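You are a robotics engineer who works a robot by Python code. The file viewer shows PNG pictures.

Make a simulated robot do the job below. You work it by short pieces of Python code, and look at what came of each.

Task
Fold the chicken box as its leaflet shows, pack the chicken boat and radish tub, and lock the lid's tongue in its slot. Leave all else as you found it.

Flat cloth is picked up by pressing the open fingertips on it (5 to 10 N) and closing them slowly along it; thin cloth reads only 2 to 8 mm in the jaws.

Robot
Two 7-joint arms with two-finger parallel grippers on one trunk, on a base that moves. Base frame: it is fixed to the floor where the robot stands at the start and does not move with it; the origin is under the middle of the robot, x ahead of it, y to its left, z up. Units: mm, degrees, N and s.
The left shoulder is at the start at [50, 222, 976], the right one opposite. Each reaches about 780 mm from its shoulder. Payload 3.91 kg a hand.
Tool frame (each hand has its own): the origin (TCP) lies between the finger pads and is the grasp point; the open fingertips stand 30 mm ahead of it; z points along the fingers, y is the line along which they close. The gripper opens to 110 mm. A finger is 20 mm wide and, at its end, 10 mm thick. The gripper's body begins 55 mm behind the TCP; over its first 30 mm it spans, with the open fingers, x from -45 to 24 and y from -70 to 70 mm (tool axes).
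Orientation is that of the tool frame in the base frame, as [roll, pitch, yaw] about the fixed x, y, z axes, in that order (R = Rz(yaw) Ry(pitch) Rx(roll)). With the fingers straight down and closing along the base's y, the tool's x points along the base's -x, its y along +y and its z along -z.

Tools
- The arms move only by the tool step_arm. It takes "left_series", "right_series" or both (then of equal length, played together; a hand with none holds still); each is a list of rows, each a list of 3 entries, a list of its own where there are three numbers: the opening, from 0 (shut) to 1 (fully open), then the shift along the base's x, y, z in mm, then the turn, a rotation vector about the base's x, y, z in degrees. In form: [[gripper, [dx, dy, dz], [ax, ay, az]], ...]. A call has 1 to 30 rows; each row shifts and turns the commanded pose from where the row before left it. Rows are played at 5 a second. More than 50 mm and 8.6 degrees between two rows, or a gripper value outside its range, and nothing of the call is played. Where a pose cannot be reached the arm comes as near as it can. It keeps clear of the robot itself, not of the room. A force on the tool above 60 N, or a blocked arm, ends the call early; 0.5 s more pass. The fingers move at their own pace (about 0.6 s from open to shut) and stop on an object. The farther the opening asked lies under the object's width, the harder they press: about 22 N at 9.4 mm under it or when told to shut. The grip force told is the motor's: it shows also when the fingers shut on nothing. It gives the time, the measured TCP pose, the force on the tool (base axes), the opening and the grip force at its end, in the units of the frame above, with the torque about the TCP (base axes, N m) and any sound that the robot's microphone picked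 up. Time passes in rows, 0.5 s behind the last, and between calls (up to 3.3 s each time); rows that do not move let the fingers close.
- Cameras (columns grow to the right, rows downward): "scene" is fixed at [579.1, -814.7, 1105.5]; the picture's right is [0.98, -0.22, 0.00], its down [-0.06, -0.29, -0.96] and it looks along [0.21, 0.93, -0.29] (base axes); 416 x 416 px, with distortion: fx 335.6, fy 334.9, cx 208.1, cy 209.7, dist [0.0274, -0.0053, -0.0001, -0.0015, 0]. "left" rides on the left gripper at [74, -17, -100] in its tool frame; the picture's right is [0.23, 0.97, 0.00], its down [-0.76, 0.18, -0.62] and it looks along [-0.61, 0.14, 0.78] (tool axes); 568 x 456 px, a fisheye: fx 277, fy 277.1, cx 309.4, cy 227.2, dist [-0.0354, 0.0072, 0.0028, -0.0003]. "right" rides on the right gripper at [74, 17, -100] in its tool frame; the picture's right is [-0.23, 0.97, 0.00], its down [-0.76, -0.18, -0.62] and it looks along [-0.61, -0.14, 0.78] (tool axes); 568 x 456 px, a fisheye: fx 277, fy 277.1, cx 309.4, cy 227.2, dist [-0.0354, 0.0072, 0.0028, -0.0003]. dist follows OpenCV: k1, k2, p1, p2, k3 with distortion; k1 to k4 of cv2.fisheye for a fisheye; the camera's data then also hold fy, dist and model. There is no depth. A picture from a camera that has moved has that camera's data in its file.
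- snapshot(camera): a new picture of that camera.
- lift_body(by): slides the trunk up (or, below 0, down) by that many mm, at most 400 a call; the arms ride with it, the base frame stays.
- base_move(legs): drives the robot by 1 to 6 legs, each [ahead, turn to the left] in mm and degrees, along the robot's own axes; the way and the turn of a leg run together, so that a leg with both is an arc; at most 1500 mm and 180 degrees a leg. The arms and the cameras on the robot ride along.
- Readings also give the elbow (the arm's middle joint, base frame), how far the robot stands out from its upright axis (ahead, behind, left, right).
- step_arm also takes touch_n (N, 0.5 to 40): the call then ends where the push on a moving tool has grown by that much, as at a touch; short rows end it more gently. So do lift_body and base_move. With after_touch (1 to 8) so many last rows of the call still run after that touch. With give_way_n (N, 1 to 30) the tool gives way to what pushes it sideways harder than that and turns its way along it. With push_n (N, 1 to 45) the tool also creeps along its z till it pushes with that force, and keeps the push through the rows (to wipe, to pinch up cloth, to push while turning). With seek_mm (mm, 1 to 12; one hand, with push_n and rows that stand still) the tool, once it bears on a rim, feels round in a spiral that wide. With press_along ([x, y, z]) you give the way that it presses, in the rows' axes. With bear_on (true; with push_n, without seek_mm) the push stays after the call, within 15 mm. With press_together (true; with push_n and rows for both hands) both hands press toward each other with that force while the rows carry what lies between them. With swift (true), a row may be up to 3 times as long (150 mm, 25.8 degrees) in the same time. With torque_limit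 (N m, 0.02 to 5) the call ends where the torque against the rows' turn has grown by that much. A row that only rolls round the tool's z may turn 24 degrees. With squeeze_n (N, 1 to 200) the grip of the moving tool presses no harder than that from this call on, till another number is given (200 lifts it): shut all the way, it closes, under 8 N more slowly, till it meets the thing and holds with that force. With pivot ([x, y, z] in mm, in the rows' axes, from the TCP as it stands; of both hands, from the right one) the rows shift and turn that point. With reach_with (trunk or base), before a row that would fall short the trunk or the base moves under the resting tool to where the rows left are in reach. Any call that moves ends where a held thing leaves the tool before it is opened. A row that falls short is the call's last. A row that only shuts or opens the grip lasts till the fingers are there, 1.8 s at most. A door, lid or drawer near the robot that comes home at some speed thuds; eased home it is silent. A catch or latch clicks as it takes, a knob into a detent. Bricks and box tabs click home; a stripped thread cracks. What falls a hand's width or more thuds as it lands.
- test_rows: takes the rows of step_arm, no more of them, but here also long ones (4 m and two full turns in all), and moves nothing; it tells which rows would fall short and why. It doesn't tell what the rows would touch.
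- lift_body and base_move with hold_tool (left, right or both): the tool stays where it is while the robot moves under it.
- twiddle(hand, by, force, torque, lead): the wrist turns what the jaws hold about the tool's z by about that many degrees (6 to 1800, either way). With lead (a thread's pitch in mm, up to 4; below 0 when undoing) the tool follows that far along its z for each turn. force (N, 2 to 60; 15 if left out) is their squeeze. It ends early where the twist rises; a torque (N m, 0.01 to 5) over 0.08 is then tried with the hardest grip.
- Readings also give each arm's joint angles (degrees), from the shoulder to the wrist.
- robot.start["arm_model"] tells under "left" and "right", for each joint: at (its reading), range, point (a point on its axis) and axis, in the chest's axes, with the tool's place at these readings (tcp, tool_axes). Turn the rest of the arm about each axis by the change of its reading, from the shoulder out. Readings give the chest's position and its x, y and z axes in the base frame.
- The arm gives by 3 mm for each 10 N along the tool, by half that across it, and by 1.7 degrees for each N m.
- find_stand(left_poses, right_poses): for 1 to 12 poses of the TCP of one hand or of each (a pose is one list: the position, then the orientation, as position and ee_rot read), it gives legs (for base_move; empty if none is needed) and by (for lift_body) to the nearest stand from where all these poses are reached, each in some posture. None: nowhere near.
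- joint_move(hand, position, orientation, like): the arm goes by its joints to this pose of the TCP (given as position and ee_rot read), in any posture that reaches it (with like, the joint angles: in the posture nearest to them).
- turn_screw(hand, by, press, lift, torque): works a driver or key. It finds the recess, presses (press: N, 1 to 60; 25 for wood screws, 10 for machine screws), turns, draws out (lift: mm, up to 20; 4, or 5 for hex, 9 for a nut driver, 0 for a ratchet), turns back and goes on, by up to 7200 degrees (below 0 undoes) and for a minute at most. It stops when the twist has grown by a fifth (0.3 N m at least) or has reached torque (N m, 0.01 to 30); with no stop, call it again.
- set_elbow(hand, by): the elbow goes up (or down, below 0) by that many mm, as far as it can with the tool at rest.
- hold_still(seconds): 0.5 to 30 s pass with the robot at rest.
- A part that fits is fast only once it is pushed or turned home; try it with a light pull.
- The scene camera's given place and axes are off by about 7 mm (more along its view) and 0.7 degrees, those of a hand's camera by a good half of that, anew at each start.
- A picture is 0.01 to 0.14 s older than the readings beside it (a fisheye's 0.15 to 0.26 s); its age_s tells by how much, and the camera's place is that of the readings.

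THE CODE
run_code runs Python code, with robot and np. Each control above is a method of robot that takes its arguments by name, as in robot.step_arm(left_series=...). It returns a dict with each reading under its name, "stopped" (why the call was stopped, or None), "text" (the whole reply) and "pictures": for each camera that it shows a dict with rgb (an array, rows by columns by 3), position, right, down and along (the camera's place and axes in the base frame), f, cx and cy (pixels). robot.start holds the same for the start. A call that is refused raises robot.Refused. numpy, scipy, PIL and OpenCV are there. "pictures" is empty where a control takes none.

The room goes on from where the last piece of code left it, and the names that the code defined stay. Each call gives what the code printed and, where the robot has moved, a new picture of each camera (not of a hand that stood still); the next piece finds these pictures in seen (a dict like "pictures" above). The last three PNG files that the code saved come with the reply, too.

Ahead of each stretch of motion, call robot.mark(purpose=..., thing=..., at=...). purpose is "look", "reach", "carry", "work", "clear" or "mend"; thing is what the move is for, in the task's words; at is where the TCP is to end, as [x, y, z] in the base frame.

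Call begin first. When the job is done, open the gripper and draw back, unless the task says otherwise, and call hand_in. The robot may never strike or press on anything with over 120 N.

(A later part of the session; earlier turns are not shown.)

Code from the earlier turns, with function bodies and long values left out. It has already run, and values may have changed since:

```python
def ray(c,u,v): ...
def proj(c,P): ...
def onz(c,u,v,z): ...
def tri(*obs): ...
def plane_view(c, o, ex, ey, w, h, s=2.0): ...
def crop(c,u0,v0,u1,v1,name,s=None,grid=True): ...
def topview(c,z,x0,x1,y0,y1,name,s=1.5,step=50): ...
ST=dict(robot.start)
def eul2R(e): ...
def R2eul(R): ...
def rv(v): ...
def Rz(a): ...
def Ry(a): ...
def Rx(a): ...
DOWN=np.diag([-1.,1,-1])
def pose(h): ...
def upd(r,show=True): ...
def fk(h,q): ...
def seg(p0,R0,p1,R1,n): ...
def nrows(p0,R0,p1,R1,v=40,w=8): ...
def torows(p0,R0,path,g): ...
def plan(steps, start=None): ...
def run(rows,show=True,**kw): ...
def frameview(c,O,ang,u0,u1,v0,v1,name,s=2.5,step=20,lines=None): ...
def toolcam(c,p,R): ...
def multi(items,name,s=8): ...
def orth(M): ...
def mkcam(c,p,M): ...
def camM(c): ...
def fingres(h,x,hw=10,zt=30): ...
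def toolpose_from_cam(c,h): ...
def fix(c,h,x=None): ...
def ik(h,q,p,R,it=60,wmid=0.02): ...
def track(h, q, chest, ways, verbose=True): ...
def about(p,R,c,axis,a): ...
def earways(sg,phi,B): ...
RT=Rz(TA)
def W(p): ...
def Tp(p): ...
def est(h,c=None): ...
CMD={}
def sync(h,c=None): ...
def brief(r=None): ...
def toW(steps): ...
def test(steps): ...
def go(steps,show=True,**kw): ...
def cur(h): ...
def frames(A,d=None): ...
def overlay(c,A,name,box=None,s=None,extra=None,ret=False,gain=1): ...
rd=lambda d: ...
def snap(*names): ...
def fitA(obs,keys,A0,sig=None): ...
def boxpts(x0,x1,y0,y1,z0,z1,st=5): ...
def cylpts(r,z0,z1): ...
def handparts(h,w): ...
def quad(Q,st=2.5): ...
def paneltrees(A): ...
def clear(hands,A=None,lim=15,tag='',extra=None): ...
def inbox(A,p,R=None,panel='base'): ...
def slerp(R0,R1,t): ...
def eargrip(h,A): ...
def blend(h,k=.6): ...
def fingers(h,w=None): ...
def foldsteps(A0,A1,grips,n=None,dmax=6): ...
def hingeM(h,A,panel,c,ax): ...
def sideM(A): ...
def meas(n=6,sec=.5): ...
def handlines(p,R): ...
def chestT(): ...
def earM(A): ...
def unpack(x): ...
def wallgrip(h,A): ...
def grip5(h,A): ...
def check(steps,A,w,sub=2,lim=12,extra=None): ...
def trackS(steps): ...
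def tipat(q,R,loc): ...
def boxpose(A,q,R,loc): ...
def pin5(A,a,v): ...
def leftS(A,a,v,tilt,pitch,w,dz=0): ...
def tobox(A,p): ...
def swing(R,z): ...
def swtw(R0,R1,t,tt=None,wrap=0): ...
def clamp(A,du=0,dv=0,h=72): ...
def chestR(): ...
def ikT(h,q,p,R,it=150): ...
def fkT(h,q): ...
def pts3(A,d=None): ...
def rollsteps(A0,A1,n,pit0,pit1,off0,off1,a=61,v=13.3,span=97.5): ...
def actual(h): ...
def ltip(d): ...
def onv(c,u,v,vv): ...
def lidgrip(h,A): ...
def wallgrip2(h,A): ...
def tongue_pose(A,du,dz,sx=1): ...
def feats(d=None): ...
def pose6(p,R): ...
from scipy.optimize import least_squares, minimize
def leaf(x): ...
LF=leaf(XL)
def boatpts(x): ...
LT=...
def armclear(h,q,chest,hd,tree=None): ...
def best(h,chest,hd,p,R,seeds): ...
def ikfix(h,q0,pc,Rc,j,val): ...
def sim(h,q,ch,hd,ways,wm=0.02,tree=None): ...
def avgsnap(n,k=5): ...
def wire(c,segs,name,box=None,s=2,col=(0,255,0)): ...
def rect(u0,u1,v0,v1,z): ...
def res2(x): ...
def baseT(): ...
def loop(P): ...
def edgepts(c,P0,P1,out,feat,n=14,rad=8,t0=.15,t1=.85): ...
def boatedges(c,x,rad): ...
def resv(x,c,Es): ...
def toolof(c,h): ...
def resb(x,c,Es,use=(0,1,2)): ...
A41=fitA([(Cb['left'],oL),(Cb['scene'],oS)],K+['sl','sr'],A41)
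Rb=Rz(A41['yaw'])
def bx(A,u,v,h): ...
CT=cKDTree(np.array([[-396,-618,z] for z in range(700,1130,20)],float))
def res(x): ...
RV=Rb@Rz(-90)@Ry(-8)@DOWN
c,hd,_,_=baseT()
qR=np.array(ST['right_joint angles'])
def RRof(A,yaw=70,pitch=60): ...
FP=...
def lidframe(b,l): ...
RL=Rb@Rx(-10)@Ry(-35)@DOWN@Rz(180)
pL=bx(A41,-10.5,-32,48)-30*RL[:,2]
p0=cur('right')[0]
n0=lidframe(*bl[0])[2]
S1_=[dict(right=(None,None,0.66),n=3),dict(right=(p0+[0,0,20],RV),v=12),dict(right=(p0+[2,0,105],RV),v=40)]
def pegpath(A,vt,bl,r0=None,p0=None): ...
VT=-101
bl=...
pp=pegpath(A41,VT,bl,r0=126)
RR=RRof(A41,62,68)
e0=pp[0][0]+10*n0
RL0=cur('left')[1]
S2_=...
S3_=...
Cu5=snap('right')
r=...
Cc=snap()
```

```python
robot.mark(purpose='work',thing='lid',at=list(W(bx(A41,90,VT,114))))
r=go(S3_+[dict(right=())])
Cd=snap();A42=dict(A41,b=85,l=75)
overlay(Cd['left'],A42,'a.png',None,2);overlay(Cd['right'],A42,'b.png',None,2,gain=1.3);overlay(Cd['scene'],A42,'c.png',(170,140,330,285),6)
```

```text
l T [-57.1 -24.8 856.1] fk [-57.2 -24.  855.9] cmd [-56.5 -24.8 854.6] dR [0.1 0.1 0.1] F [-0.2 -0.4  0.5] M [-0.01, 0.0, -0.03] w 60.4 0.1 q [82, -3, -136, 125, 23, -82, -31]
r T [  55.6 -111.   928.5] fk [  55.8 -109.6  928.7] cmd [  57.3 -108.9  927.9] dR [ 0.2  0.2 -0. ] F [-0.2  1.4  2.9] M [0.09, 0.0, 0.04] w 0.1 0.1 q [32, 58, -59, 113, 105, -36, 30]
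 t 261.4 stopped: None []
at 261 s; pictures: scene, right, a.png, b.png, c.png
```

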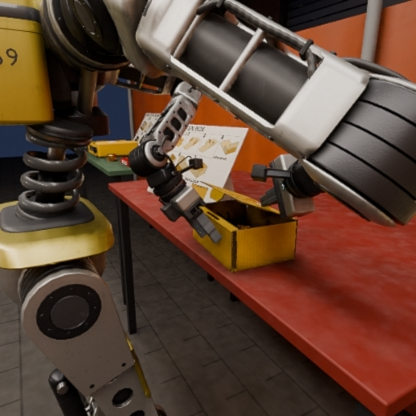

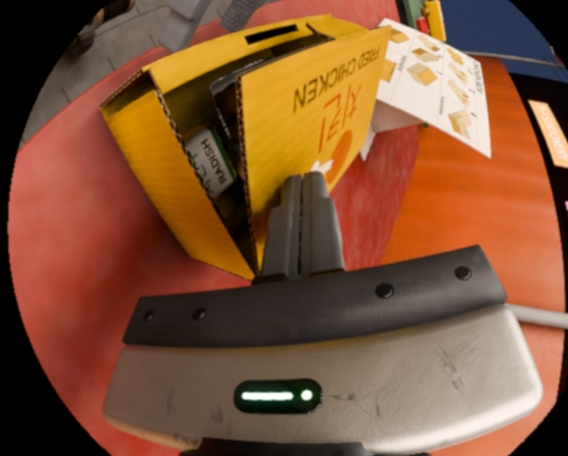

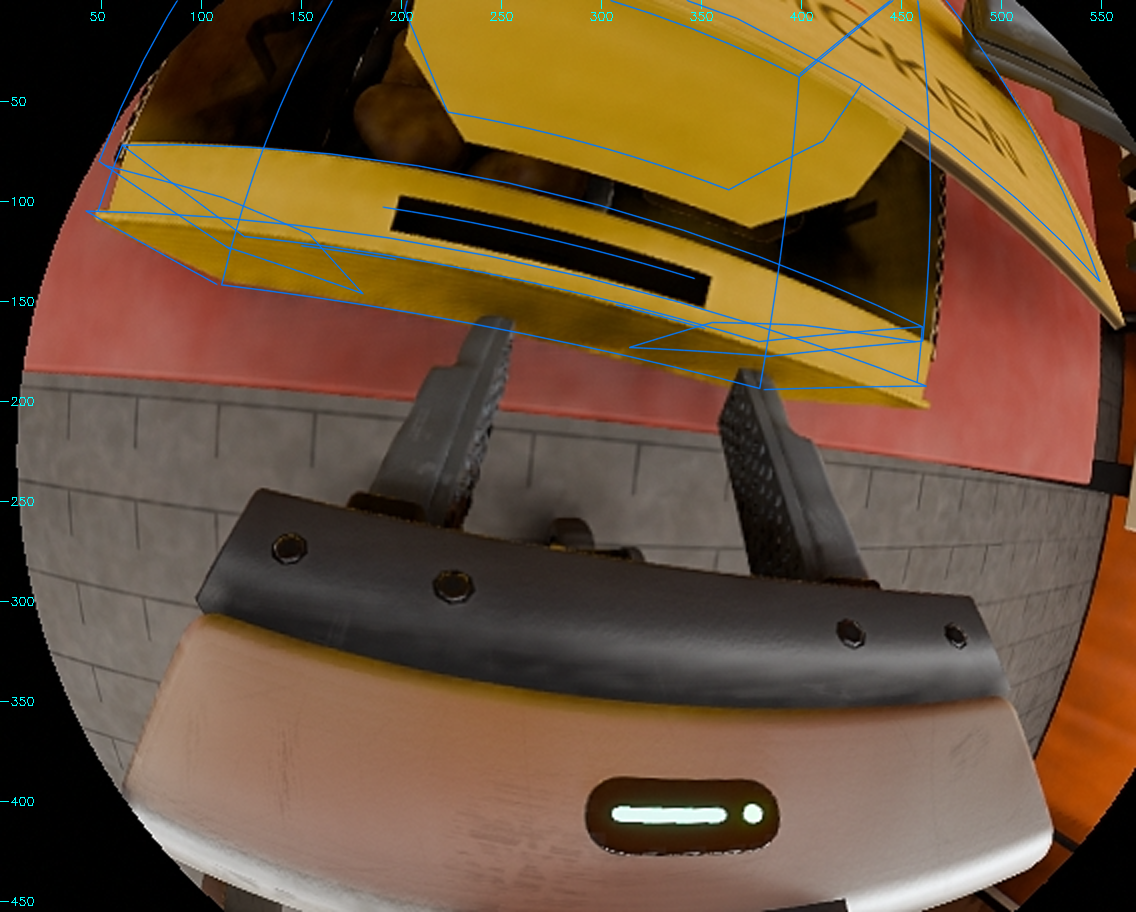

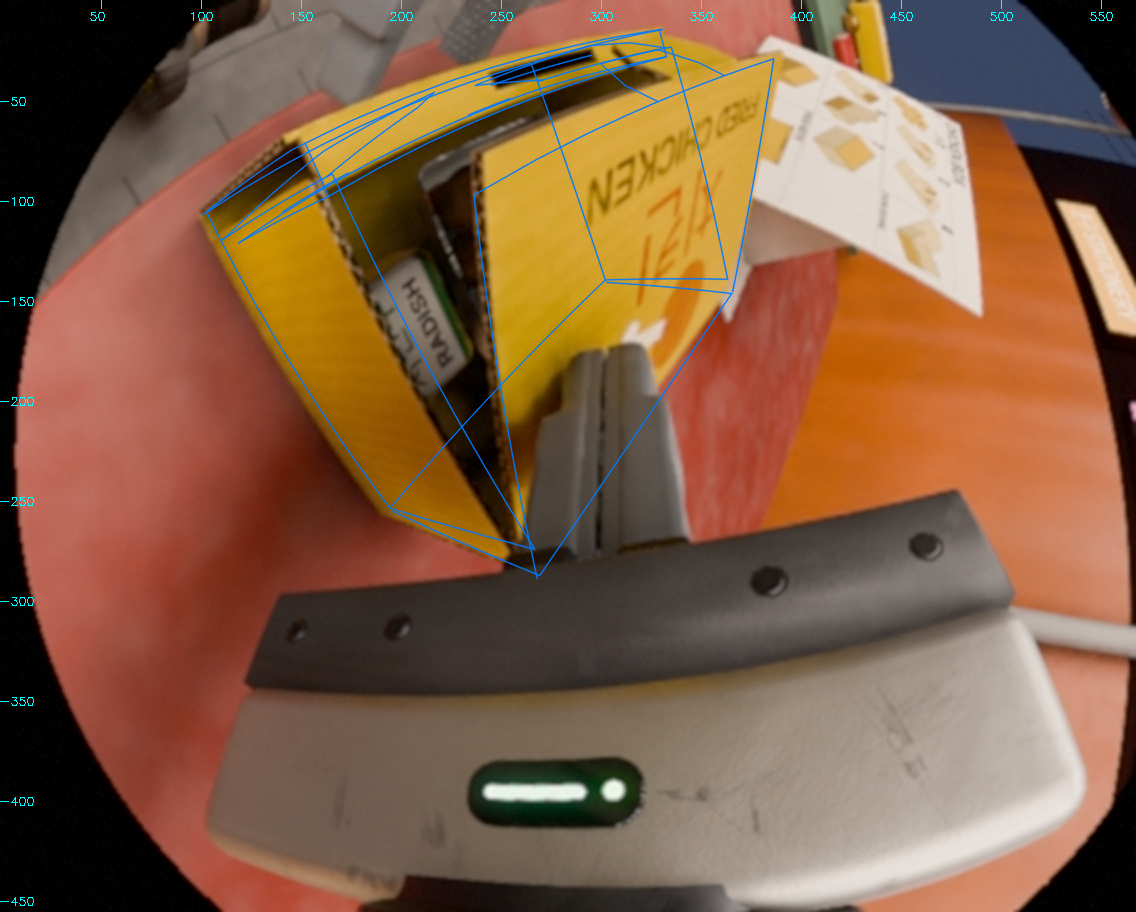

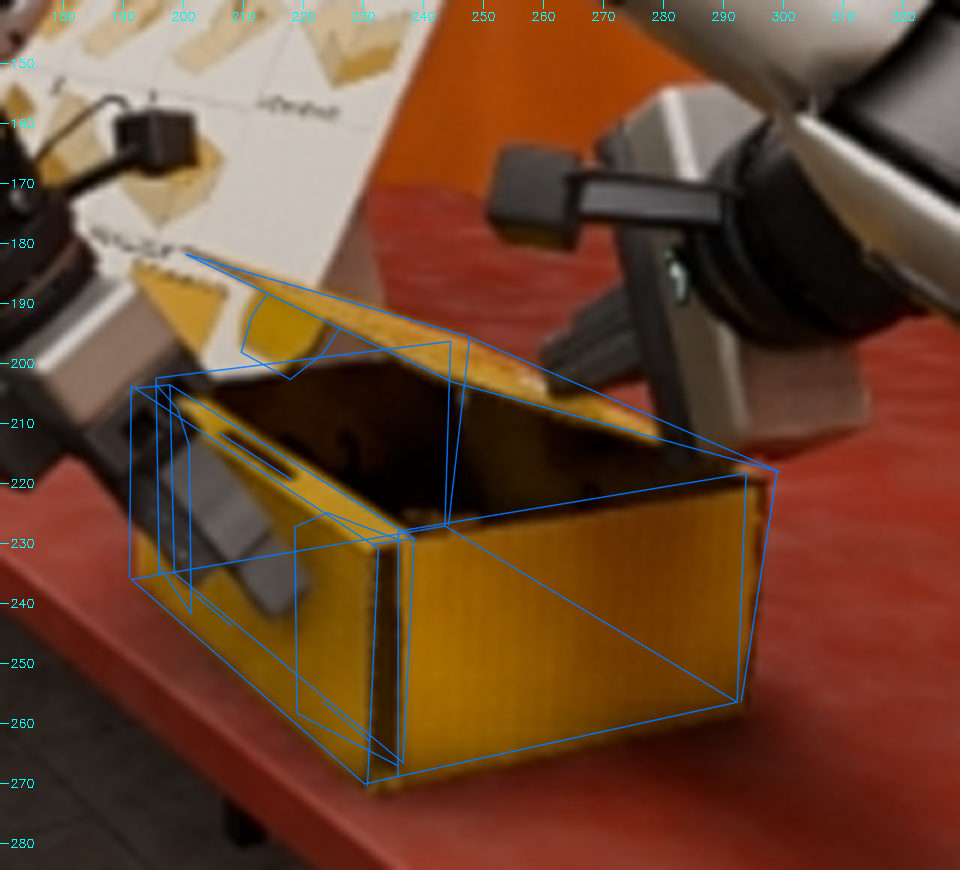

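```python
cr=avgsnap('right',3);cl=avgsnap('left',3)
overlay(cr,None,'a.png',(230,0,400,90),7,gain=1.3);overlay(cl,None,'b.png',(180,0,470,180),4,gain=1.2);overlay(cr,None,'c.png',(90,50,290,300),4,gain=1.3)
```

```text
at 261 s; pictures: a.png, b.png, c.png
```

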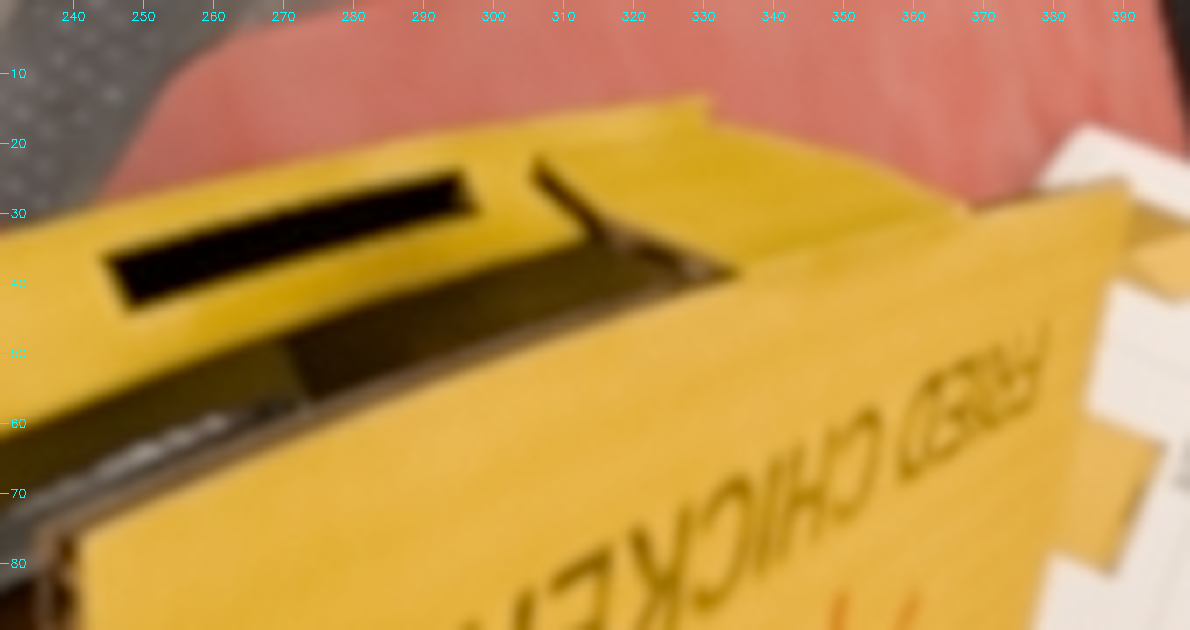

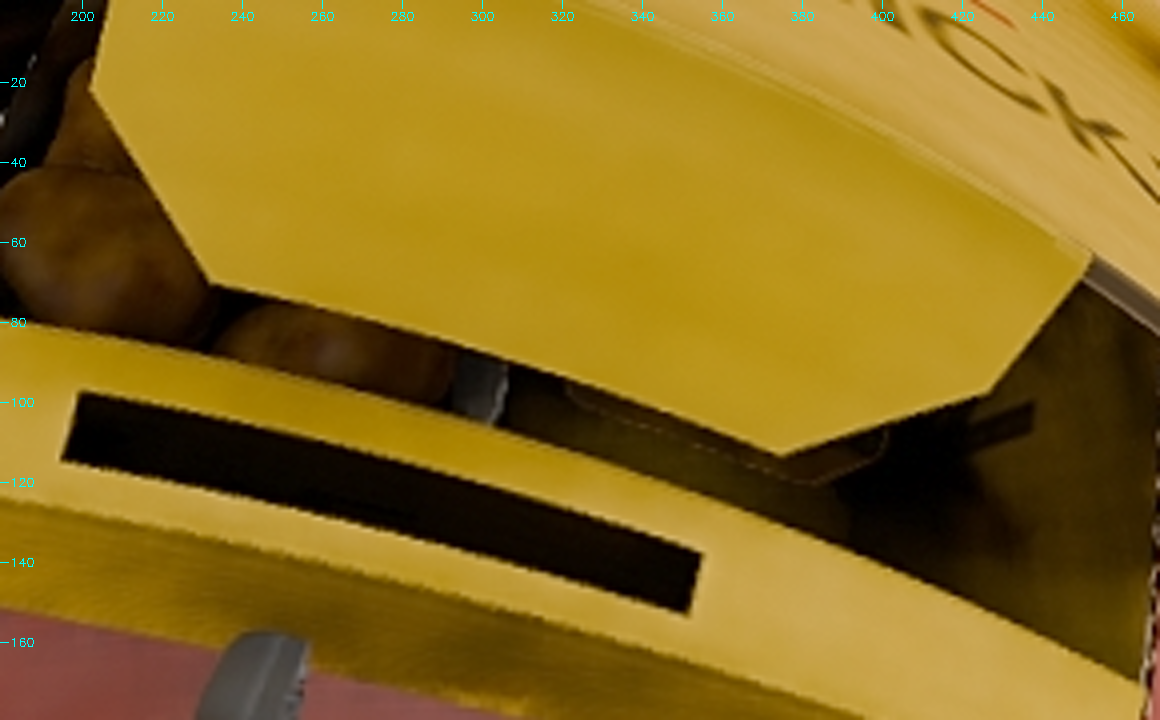

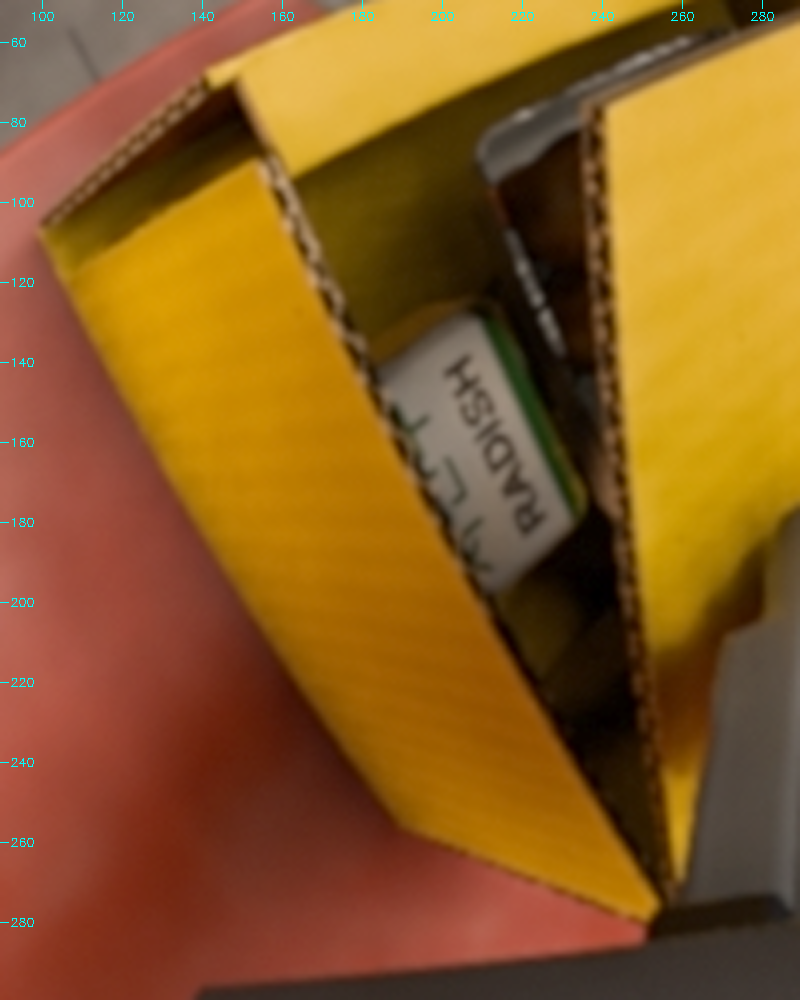

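```python
pairs={'slotLr':((199.3,97),(298.3,29.8)),'slotLf':((194.7,114.5),(295.3,23.6)),'slotRr':((355.5,138),(248,43.9)),'slotRf':((351.7,153.3),(244,36.3)),
 't2R':((374.3,113.3),(306.6,21.5)),'t1R':((426.8,97.5),(316,30.3)),'t0R':((452.5,63.5),(335.5,38.5)),'lidR':((560.5,163),(241,76.5)),'fTR':((464,203),(140.3,67.3)),'fTL':((47.5,106),(331,13)),'t1L':((201.8,22),(354.5,23))}
def toB(A,p): return Rz(A['yaw']).T@(Tp(p)-[A['u'],A['v'],A['z']])
# small shift of the right camera so that the rays meet
def shifted(c,d): c=dict(c);c['position']=c['position']+d;return c
def res(d):
    c2=shifted(cr,d);o=[]
    for k,(a,b) in pairs.items():
        o1,d1=ray(cl,*a);o2,d2=ray(c2,*b);n=np.cross(d1,d2);o.append((o1-o2)@n/np.linalg.norm(n))
    return np.r_[o,d*.15]
s=least_squares(res,np.zeros(3));print(s.x.round(1),s.fun.round(1));c2=shifted(cr,s.x)
PT={k:tri((cl,*a),(c2,*b))[0] for k,(a,b) in pairs.items()}
d=Tp(PT['fTL'])-Tp(PT['fTR']);print('yaw',np.degrees(np.arctan2(-d[0],d[1])))
d=Tp(onz(cl,47.5,106,869))-Tp(onz(cl,464,203,869));A42['yaw']=np.degrees(np.arctan2(-d[0],d[1]));print(A42['yaw'])
for k,p in PT.items(): print(k,toB(A42,p).round(1))
t0,t2,lr=[toB(A42,PT[k]) for k in('t0R','t2R','lidR')]
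print('tongue len',np.hypot(*(t2-t0)[[0,2]]),'angle below horiz',np.degrees(np.arctan2(t0[2]-t2[2],t0[0]-t2[0])))
o,d=ray(c2,259.5,272);o=toB(A42,o);d=Rz(A42['yaw']).T@RT.T@d;e=o+d*(lr[1]-o[1])/d[1];print('lid edge rear',e.round(1),'lid open',np.degrees(np.arctan2(lr[2]-e[2],e[0]-lr[0])))
p,R=toolof(c2,'right');Q=np.array([toB(A42,W(p+R@x)) for x in [(9.7,-9.5,30),(-9.7,-9.5,30)]]);print('tip corners',Q.round(1),'tcp',toB(A42,W(p)).round(1),'cmd',toB(A42,W(cur('right')[0])).round(1))
```

```text
[-2.   1.  -3.8] [ 1.   0.1  0.2 -0.5 -0.5 -0.6  0.3 -1.2  0.2  2.  -1.  -0.3  0.1 -0.6]
yaw -6.418489576358964
-6.63045697341358
slotLr [ 9.5 29.7 87.7]
slotLf [ 3.  29.7 86.5]
slotRr [  9.6 -35.3  88.8]
slotRf [  3.3 -35.4  87.7]
t2R [  6.2 -22.8 126.1]
t1R [ 13.2 -33.2 135.9]
t0R [ 20.6 -33.2 146.1]
lidR [  20.9 -109.9  146.5]
fTR [  -1.  -109.5   87.5]
fTL [ -1.8 102.8  87. ]
t1L [ 13.   27.2 136. ]
tongue len 24.555092988148473 angle below horiz 54.25317264424681
lid edge rear [ 134.1 -109.9  100.9] lid open 21.958962519765823
tip corners [[ 84.  -77.5 119.5]
 [103.4 -78.4 119.5]] tcp [ 92.8 -99.3 142.7] cmd [ 95.7 -98.8 145.5]
at 261 s; pictures: none, as the robot has not moved
```

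```python
Rb=Rz(A42['yaw']);pA,RA=cur('right')
r=go([dict(right=(pA+Rb@[-2,0,-8],RA),n=2),dict(right=(pA+Rb@[0.7,0,-16],RA),n=3),dict(right=())])
def look2():
    global cr,cl,c2
    cr=avgsnap('right',3);cl=avgsnap('left',3)
    overlay(cr,None,'a.png',(230,0,400,110),7,gain=1.3);overlay(cl,None,'b.png',(160,20,450,190),4,gain=1.2)
look2()
```

```text
l T [-57.1 -24.8 856.1] fk [-56.9 -23.8 856. ] cmd [-56.5 -24.8 854.6] dR [ 0.   0.1 -0. ] F [-0.5  0.5  0.3] M [-0.01, 0.03, -0.01] w 60.4 0.1 q [82, -3, -136, 125, 23, -82, -31]
r T [  56.3 -110.5  912.4] fk [  55.6 -109.   912.3] cmd [  58.  -109.   911.9] dR [ 0.1  0.3 -0. ] F [-0.3  0.9  2. ] M [0.08, -0.0, 0.03] w 0.1 0.0 q [30, 56, -59, 110, 106, -36, 28]
 t 262.7 stopped: None []
at 263 s; pictures: scene, right, a.png, b.png
```

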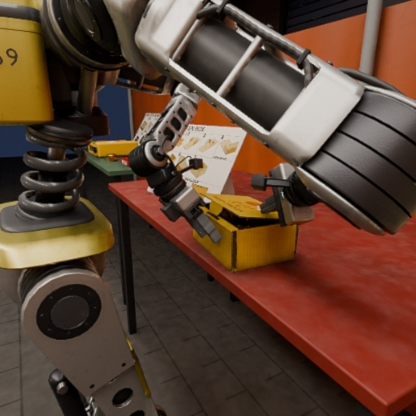

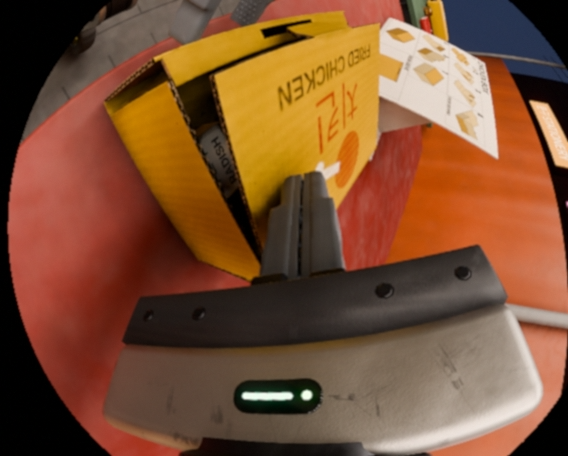

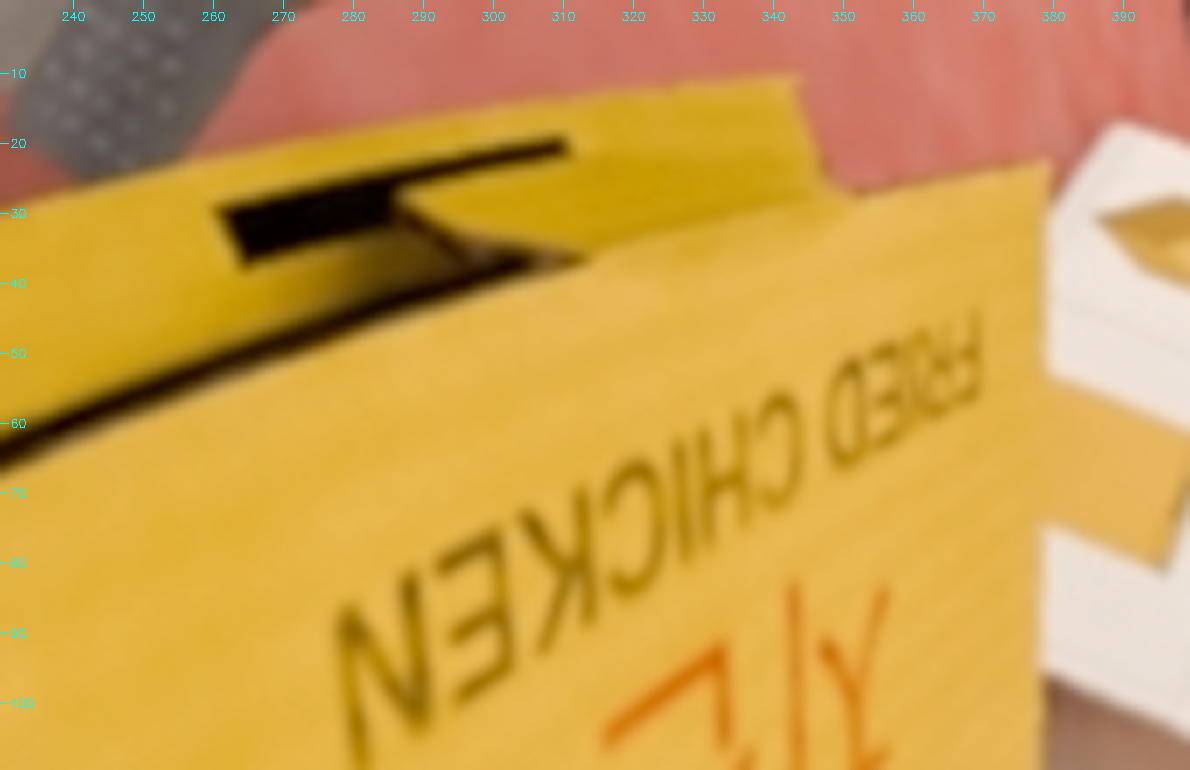

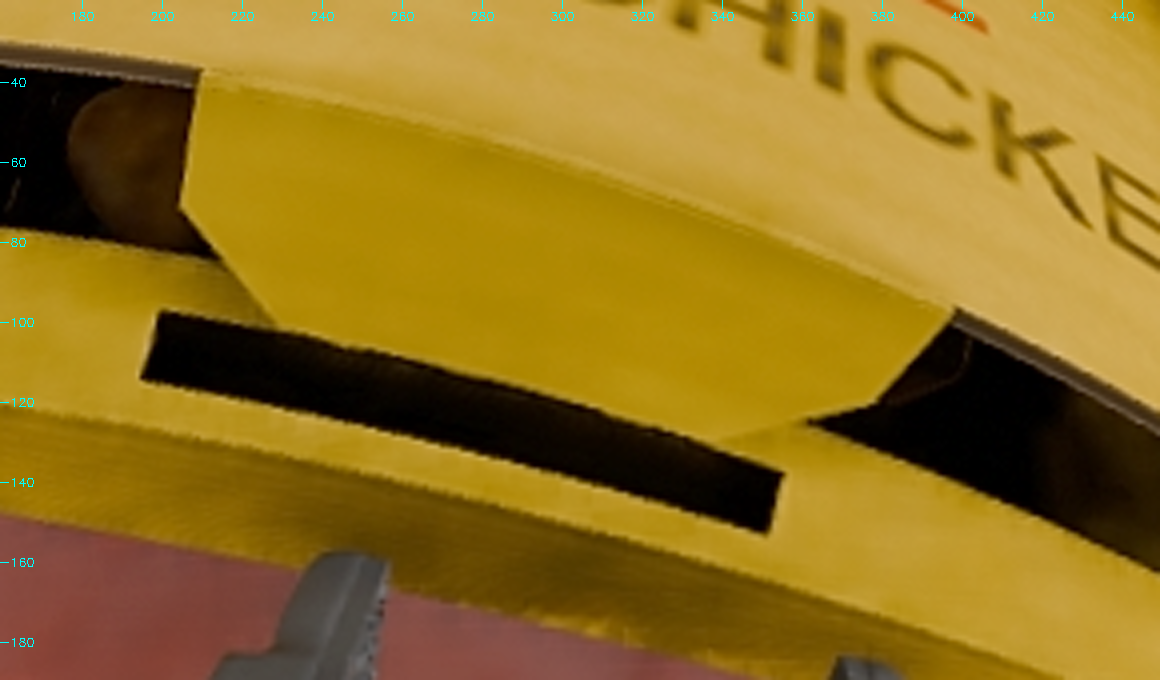

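```python
pB,RA=cur('right')
r=go([dict(right=(pB+Rb@[-1.5,0,-6],RA),n=2),dict(right=(pB+Rb@[-5.5,0,-11],RA),n=2),dict(right=(pB+Rb@[-7,0,-16.5],RA),n=4)],touch_n=8)
print(r.get('heard'));meas(1);print(RT.T@ST['right_force'],RT.T@ST['left_force'])
look2();Ce=snap();overlay(Ce['scene'],None,'c.png',(170,140,330,285),6)
```

```text
l T [-57.1 -24.9 856.1] fk [-57.1 -23.9 856.1] cmd [-56.5 -24.8 854.6] dR [0.1 0.1 0.2] F [-0.4 -0.6  1. ] M [0.01, 0.01, -0.02] w 60.4 0.0 q [82, -3, -136, 125, 23, -82, -31]
r T [  49.1 -109.5  897.1] fk [  49.5 -109.1  898.1] cmd [  51.1 -108.2  895.4] dR [ 0.3 -0.  -0. ] F [-1.9  0.1  5.4] M [0.11, -0.06, -0.04] w 0.1 0.1 q [28, 56, -59, 109, 106, -35, 25]
 t 264.6 stopped: None ['heard: click']
click
[-2.2 -1.3  6.5] [-0.1 -0.3 -0.1]
at 265 s; pictures: scene, right, a.png, b.png, c.png
```

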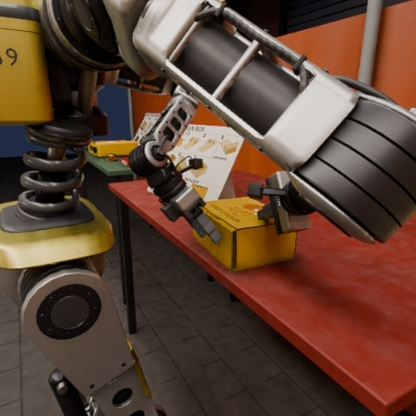

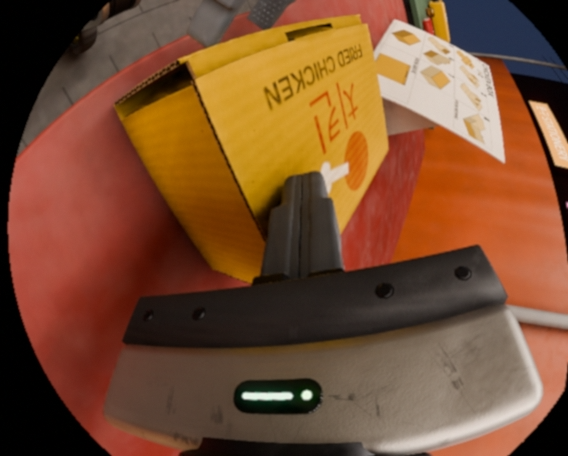

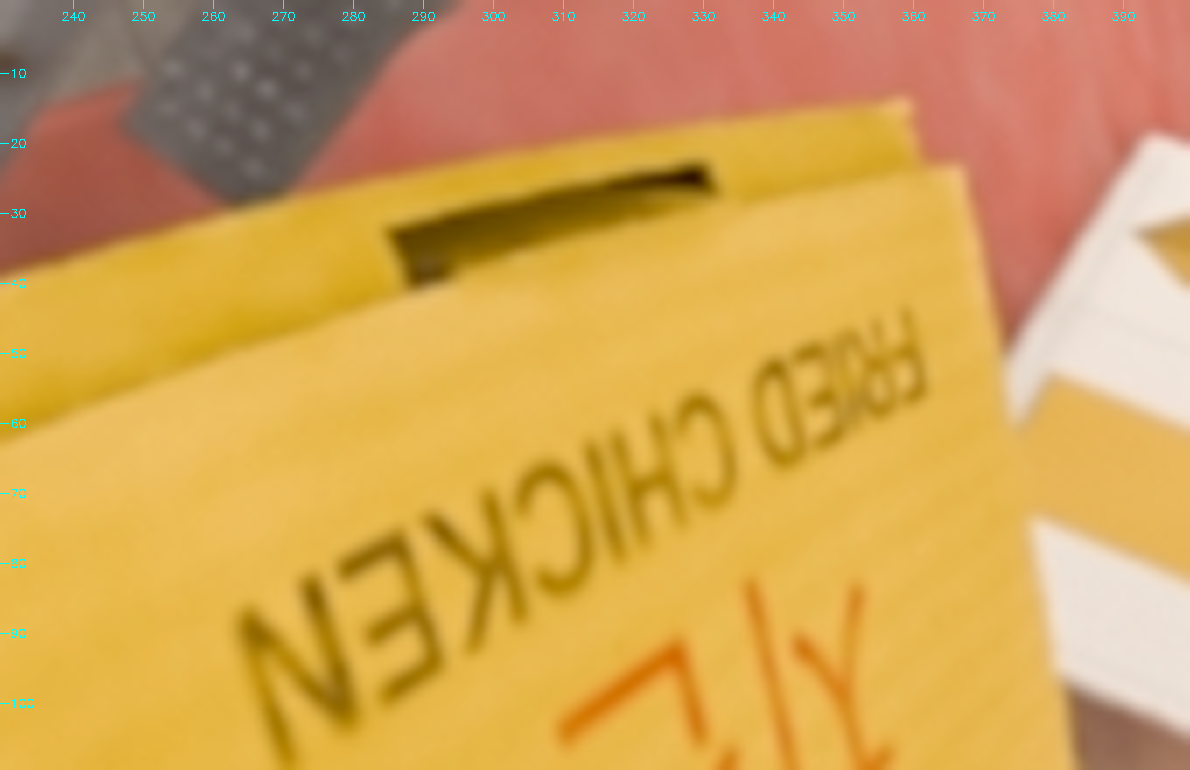

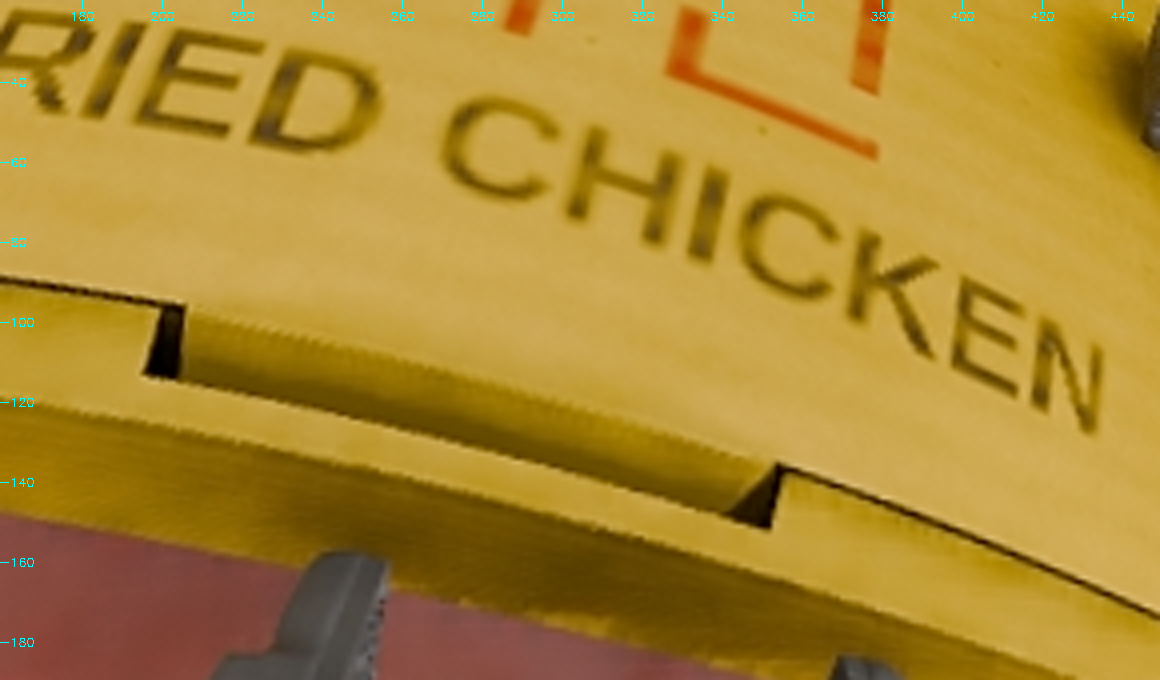

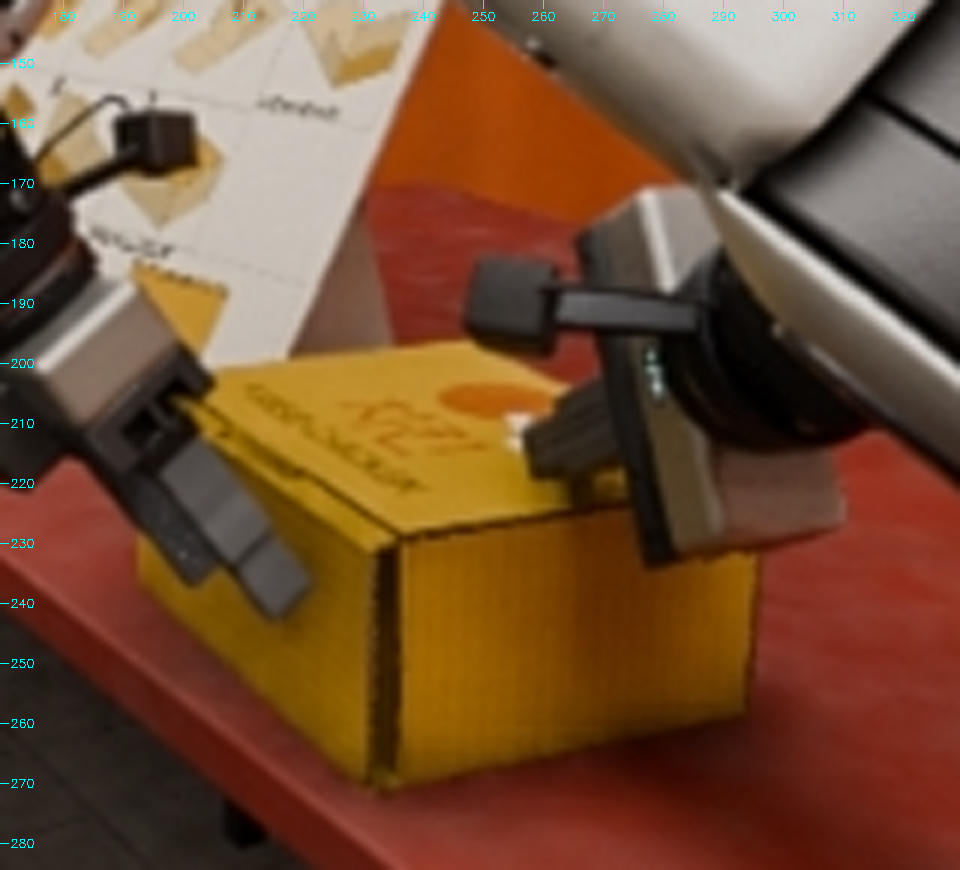

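```python
cl_pressed=cl
pC,RA=cur('right')
robot.mark(purpose='clear',thing='lid',at=list(W(np.array([20,-230,1000.]))))
r=go([dict(right=(pC+[0,0,5],RA),n=2),dict(right=(pC+[0,-3,22],RA),n=2),dict(right=()),dict(right=())])
print(r.get('heard'),RT.T@ST['right_mean force'])
look2();overlay(cr,None,'a.png',(80,0,420,300),3,gain=1.2);Ce=snap();overlay(Ce['scene'],None,'c.png',(170,140,330,285),6)
```

```text
l T [-56.8 -24.9 856.1] fk [-56.8 -23.9 855.9] cmd [-56.5 -24.8 854.6] dR [0.1 0.1 0.2] F [-0.4  0.5 -0.1] M [-0.03, -0.01, 0.02] w 60.4 0.0 q [82, -3, -136, 125, 23, -82, -31]
r T [  50.  -111.   917.3] fk [  50.  -111.1  918.2] cmd [  51.1 -111.2  917.4] dR [ 0.   0.1 -0. ] F [ 1.  -0.2 -0.4] M [-0.01, 0.0, 0.0] w 0.2 0.0 q [29, 58, -58, 112, 105, -36, 29]
 t 266.3 stopped: None []
None [-0.7  0.2 -0.1]
at 266 s; pictures: scene, right, b.png, a.png, c.png
```

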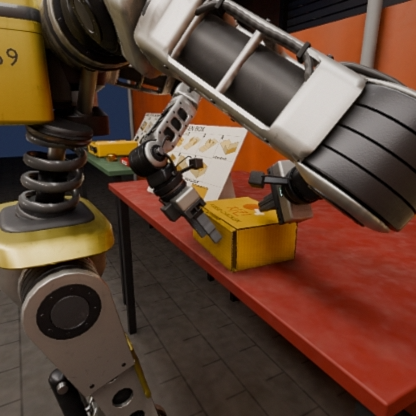

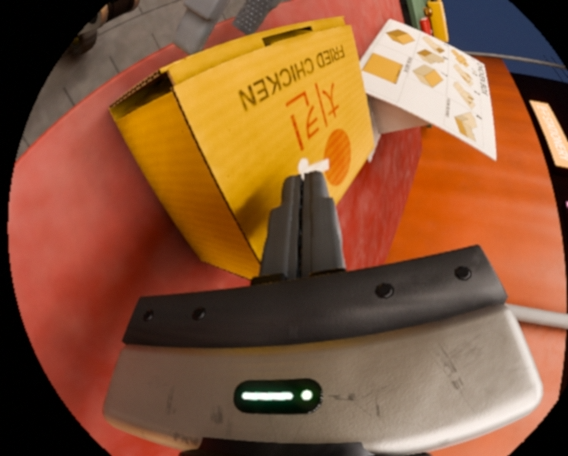

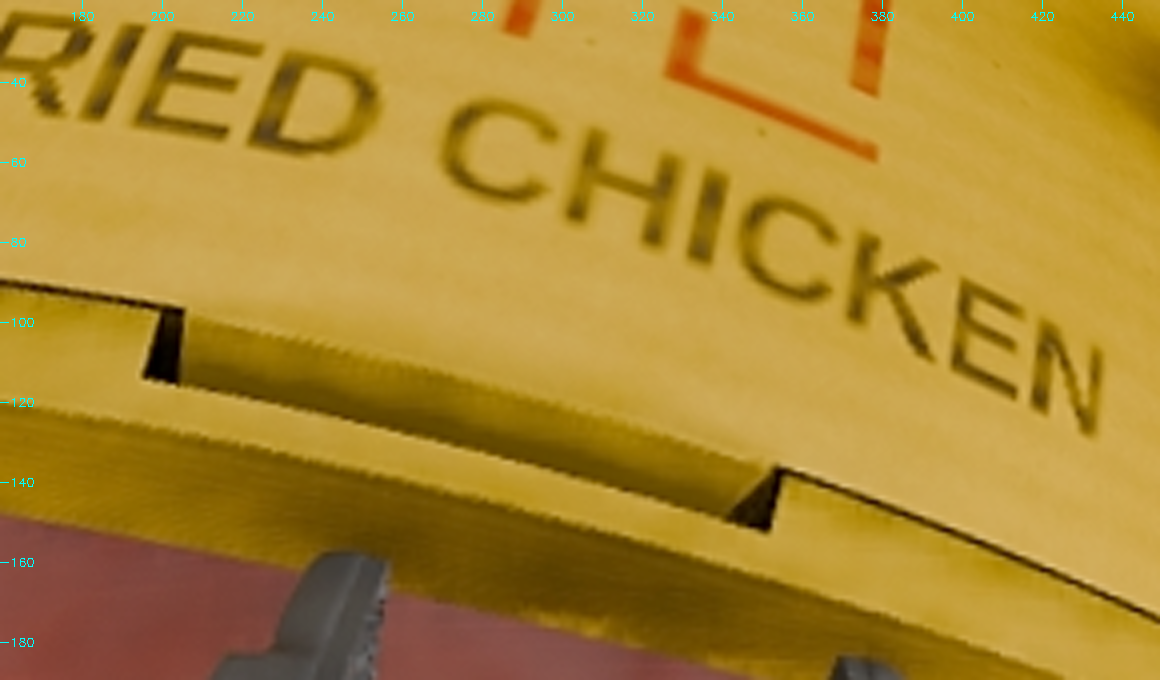

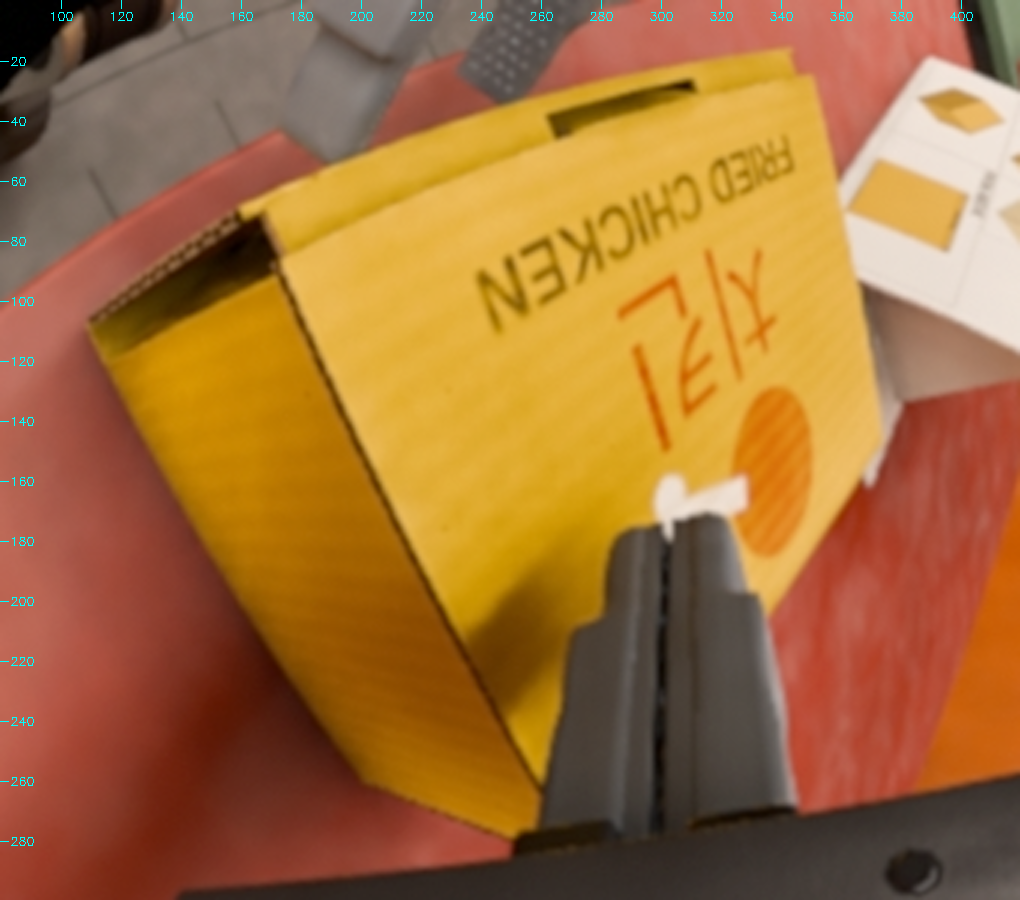

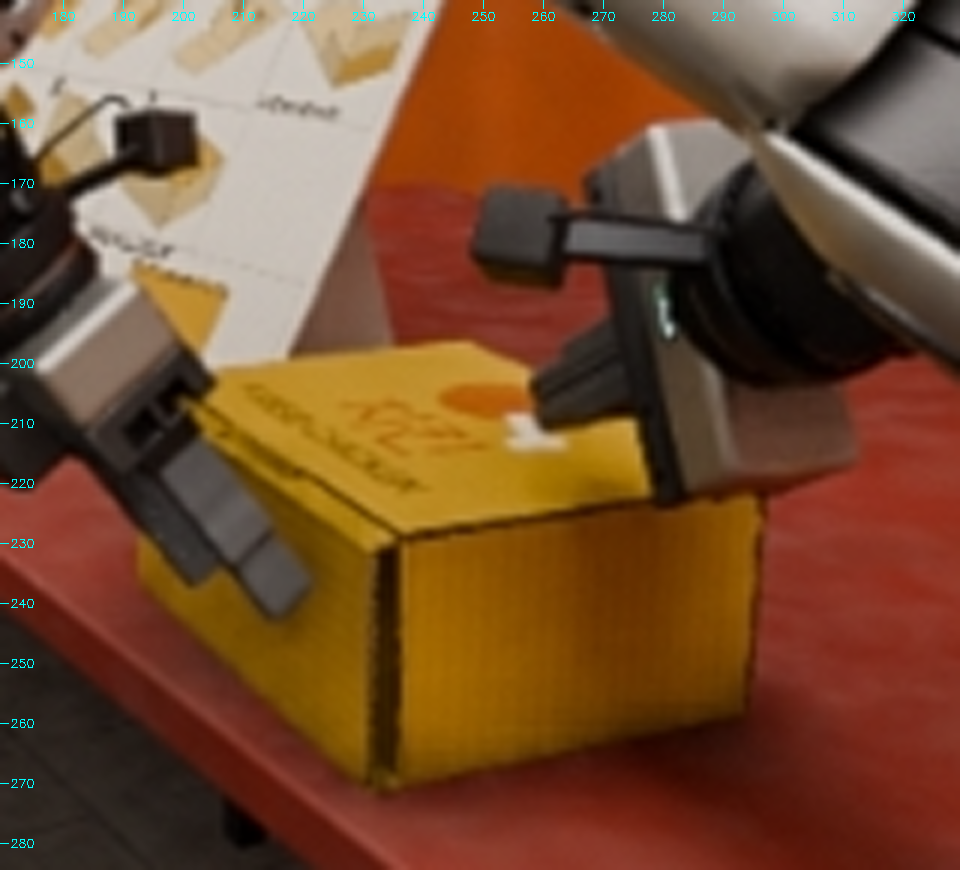

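```python
pl,Rl=cur('left');pr,Rr_=cur('right')
Rl2=Rb@Rx(-10)@Ry(-15)@DOWN@Rz(180);Rr2=RRof(A42,70,40)
steps=[dict(left=(pl+[-16,3,8],Rl),right=(pr+[0,-16,34],Rr_),n=2),dict(left=(pl+[-26,20,50],Rl),right=(pr+[0,-45,70],Rr_),n=2),dict(left=((-70,130,1010),Rl2,1.0),right=((50,-250,1020),Rr2,1.0),v=32),dict(right=())]
c,hd,_,_=baseT()
sim('left',np.array(ST['left_joint angles']),c,hd,[s_['left'][:2] for s_ in steps[:3]]);sim('right',np.array(ST['right_joint angles']),c,hd,[s_['right'][:2] for s_ in steps[:3]],tree=CT)
A43=dict(A42,b=90,l=90,t=80);check(steps,A43,dict(left=60,right=2.5),sub=2,lim=25,extra={'leaf':LT});test(steps)
```

```text
l [-72.0, -22.0, 863.0] [81, -4, -135, 128, 23, -86, -30] err 0.0 dq 4 margin 12 elbow [16.0, 176.0, 1156.0] clr 223
l [-82.0, -5.0, 905.0] [85, -1, -131, 137, 26, -91, -31] err 0.0 dq 5 margin 7 elbow [20.0, 192.0, 1177.0] clr 223
l [-70.0, 130.0, 1010.0] [137, 32, -147, 144, 86, -35, -90] err 31.2 dq 44 margin 0 elbow [-90.0, 359.0, 1396.0] clr 229
r [51.0, -127.0, 951.0] [31, 62, -55, 116, 108, -38, 31] err 0.0 dq 4 margin 28 elbow [-177.0, -491.0, 1091.0] clr 188
r [51.0, -156.0, 987.0] [31, 68, -50, 119, 115, -42, 29] err 0.0 dq 4 margin 25 elbow [-191.0, -507.0, 1118.0] clr 168
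r [50.0, -250.0, 1020.0] [39, 86, -49, 127, 101, -48, 59] err 0.0 dq 8 margin 17 elbow [-233.0, -532.0, 1198.0] clr 135
0.0 l.f+-f 10; l.f+-s 22; l.f+-er 15; l.f--f 12; l.f--t 22; hands 112
0.1 l.f+-f 19; l.f+-er 22; l.f--f 20; hands 128
1.0 hands 139
1.1 hands 153
2.0 hands 199
2.1 hands 281
3.0 hands 281
3.1 hands 281
11 left hand would fall short: row 4, 6, 7, 8, 9, 10 (row 4: the arm would meet the robot's body; short by 7.0 mm and 0.0 degrees; the last pose is in reach with the trunk moved by -200.0 mm; with reach_with the robot looks for a place from which the rows are in reach)
at 266 s; pictures: scene
```

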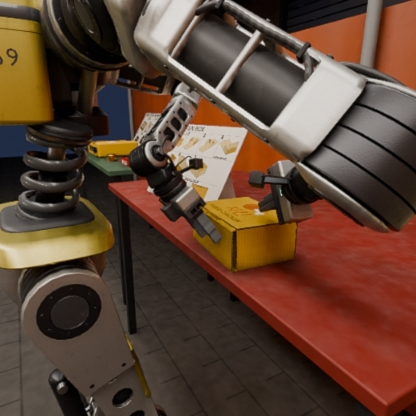

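```python
Rl2=Rz(20)@Ry(5)@DOWN@Rz(180)
steps=[dict(left=(pl+[-12,3,10],slerp(Rl,Rl2,.08)),right=(pr+[0,-16,34],Rr_),n=2),dict(left=(pl+[-10,25,60],slerp(Rl,Rl2,.4)),right=(pr+[0,-45,70],Rr_),n=2),dict(left=((-20,160,1030),Rl2,1.0),right=((60,-250,1020),Rr2,1.0),v=32),dict(right=())]
sim('left',np.array(ST['left_joint angles']),c,hd,[s_['left'][:2] for s_ in steps[:3]])
check(steps,A43,dict(left=60,right=2.5),sub=2,lim=25,extra={'leaf':LT})
txt=robot.test_rows(**plan(toW(steps),CMD))['text'];print(txt)
if 'every row is in reach' in txt:
    robot.mark(purpose='clear',thing='chicken box',at=list(W(np.array([60,-250,1020.]))))
    r=go(steps)
    Cf=snap();overlay(Cf['scene'],None,'c.png',(120,100,330,290),5,extra=[[LF[k] for k in('br','bl','tl','tr','br')]]);overlay(Cf['right'],None,'a.png',None,2)
```

```text
l [-68.0, -22.0, 865.0] [82, -2, -133, 127, 27, -83, -32] err 0.0 dq 4 margin 14 elbow [18.0, 185.0, 1163.0] clr 222
l [-66.0, 0.0, 915.0] [90, 8, -121, 133, 48, -76, -38] err 0.0 dq 11 margin 11 elbow [22.0, 238.0, 1208.0] clr 224
l [-20.0, 160.0, 1030.0] [111, 52, -113, 132, 101, -77, -85] err 0.0 dq 10 margin 12 elbow [-91.0, 434.0, 1282.0] clr 205
0.0 l.f+-f 8; l.f+-s 20; l.f+-i 25; l.f+-er 12; l.f--f 11; l.f--t 21; hands 110
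0.1 l.f+-f 14; l.f+-s 22; l.f+-er 18; l.f--f 18; hands 124
1.0 l.f+-f 15; l.f+-s 15; l.f+-l 23; l.f+-er 23; l.f--f 24; l.f--s 25; hands 125
1.1 hands 128
2.0 hands 177
2.1 hands 289
3.0 hands 289
3.1 hands 289
every row is in reach
l T [ -19.8  159.8 1032.1] fk [ -20.   160.1 1031.9] cmd [ -20.  160. 1030.] dR [-0.2  0.3 -0.5] F [-0.2 -0.2 -0.1] M [0.05, 0.04, -0.01] w 110.2 0.0 q [115, 52, -117, 132, 102, -74, -86]
r T [  57.6 -252.7 1020.2] fk [  58.7 -251.  1020.2] cmd [  60. -250. 1020.] dR [-0.1  0.   0.2] F [ 0.1 -0.3 -1. ] M [0.02, -0.01, 0.0] w 110.0 0.1 q [39, 84, -48, 125, 101, -49, 59]
 t 269.1 stopped: None []
at 269 s; pictures: scene, right, left, c.png, a.png
```

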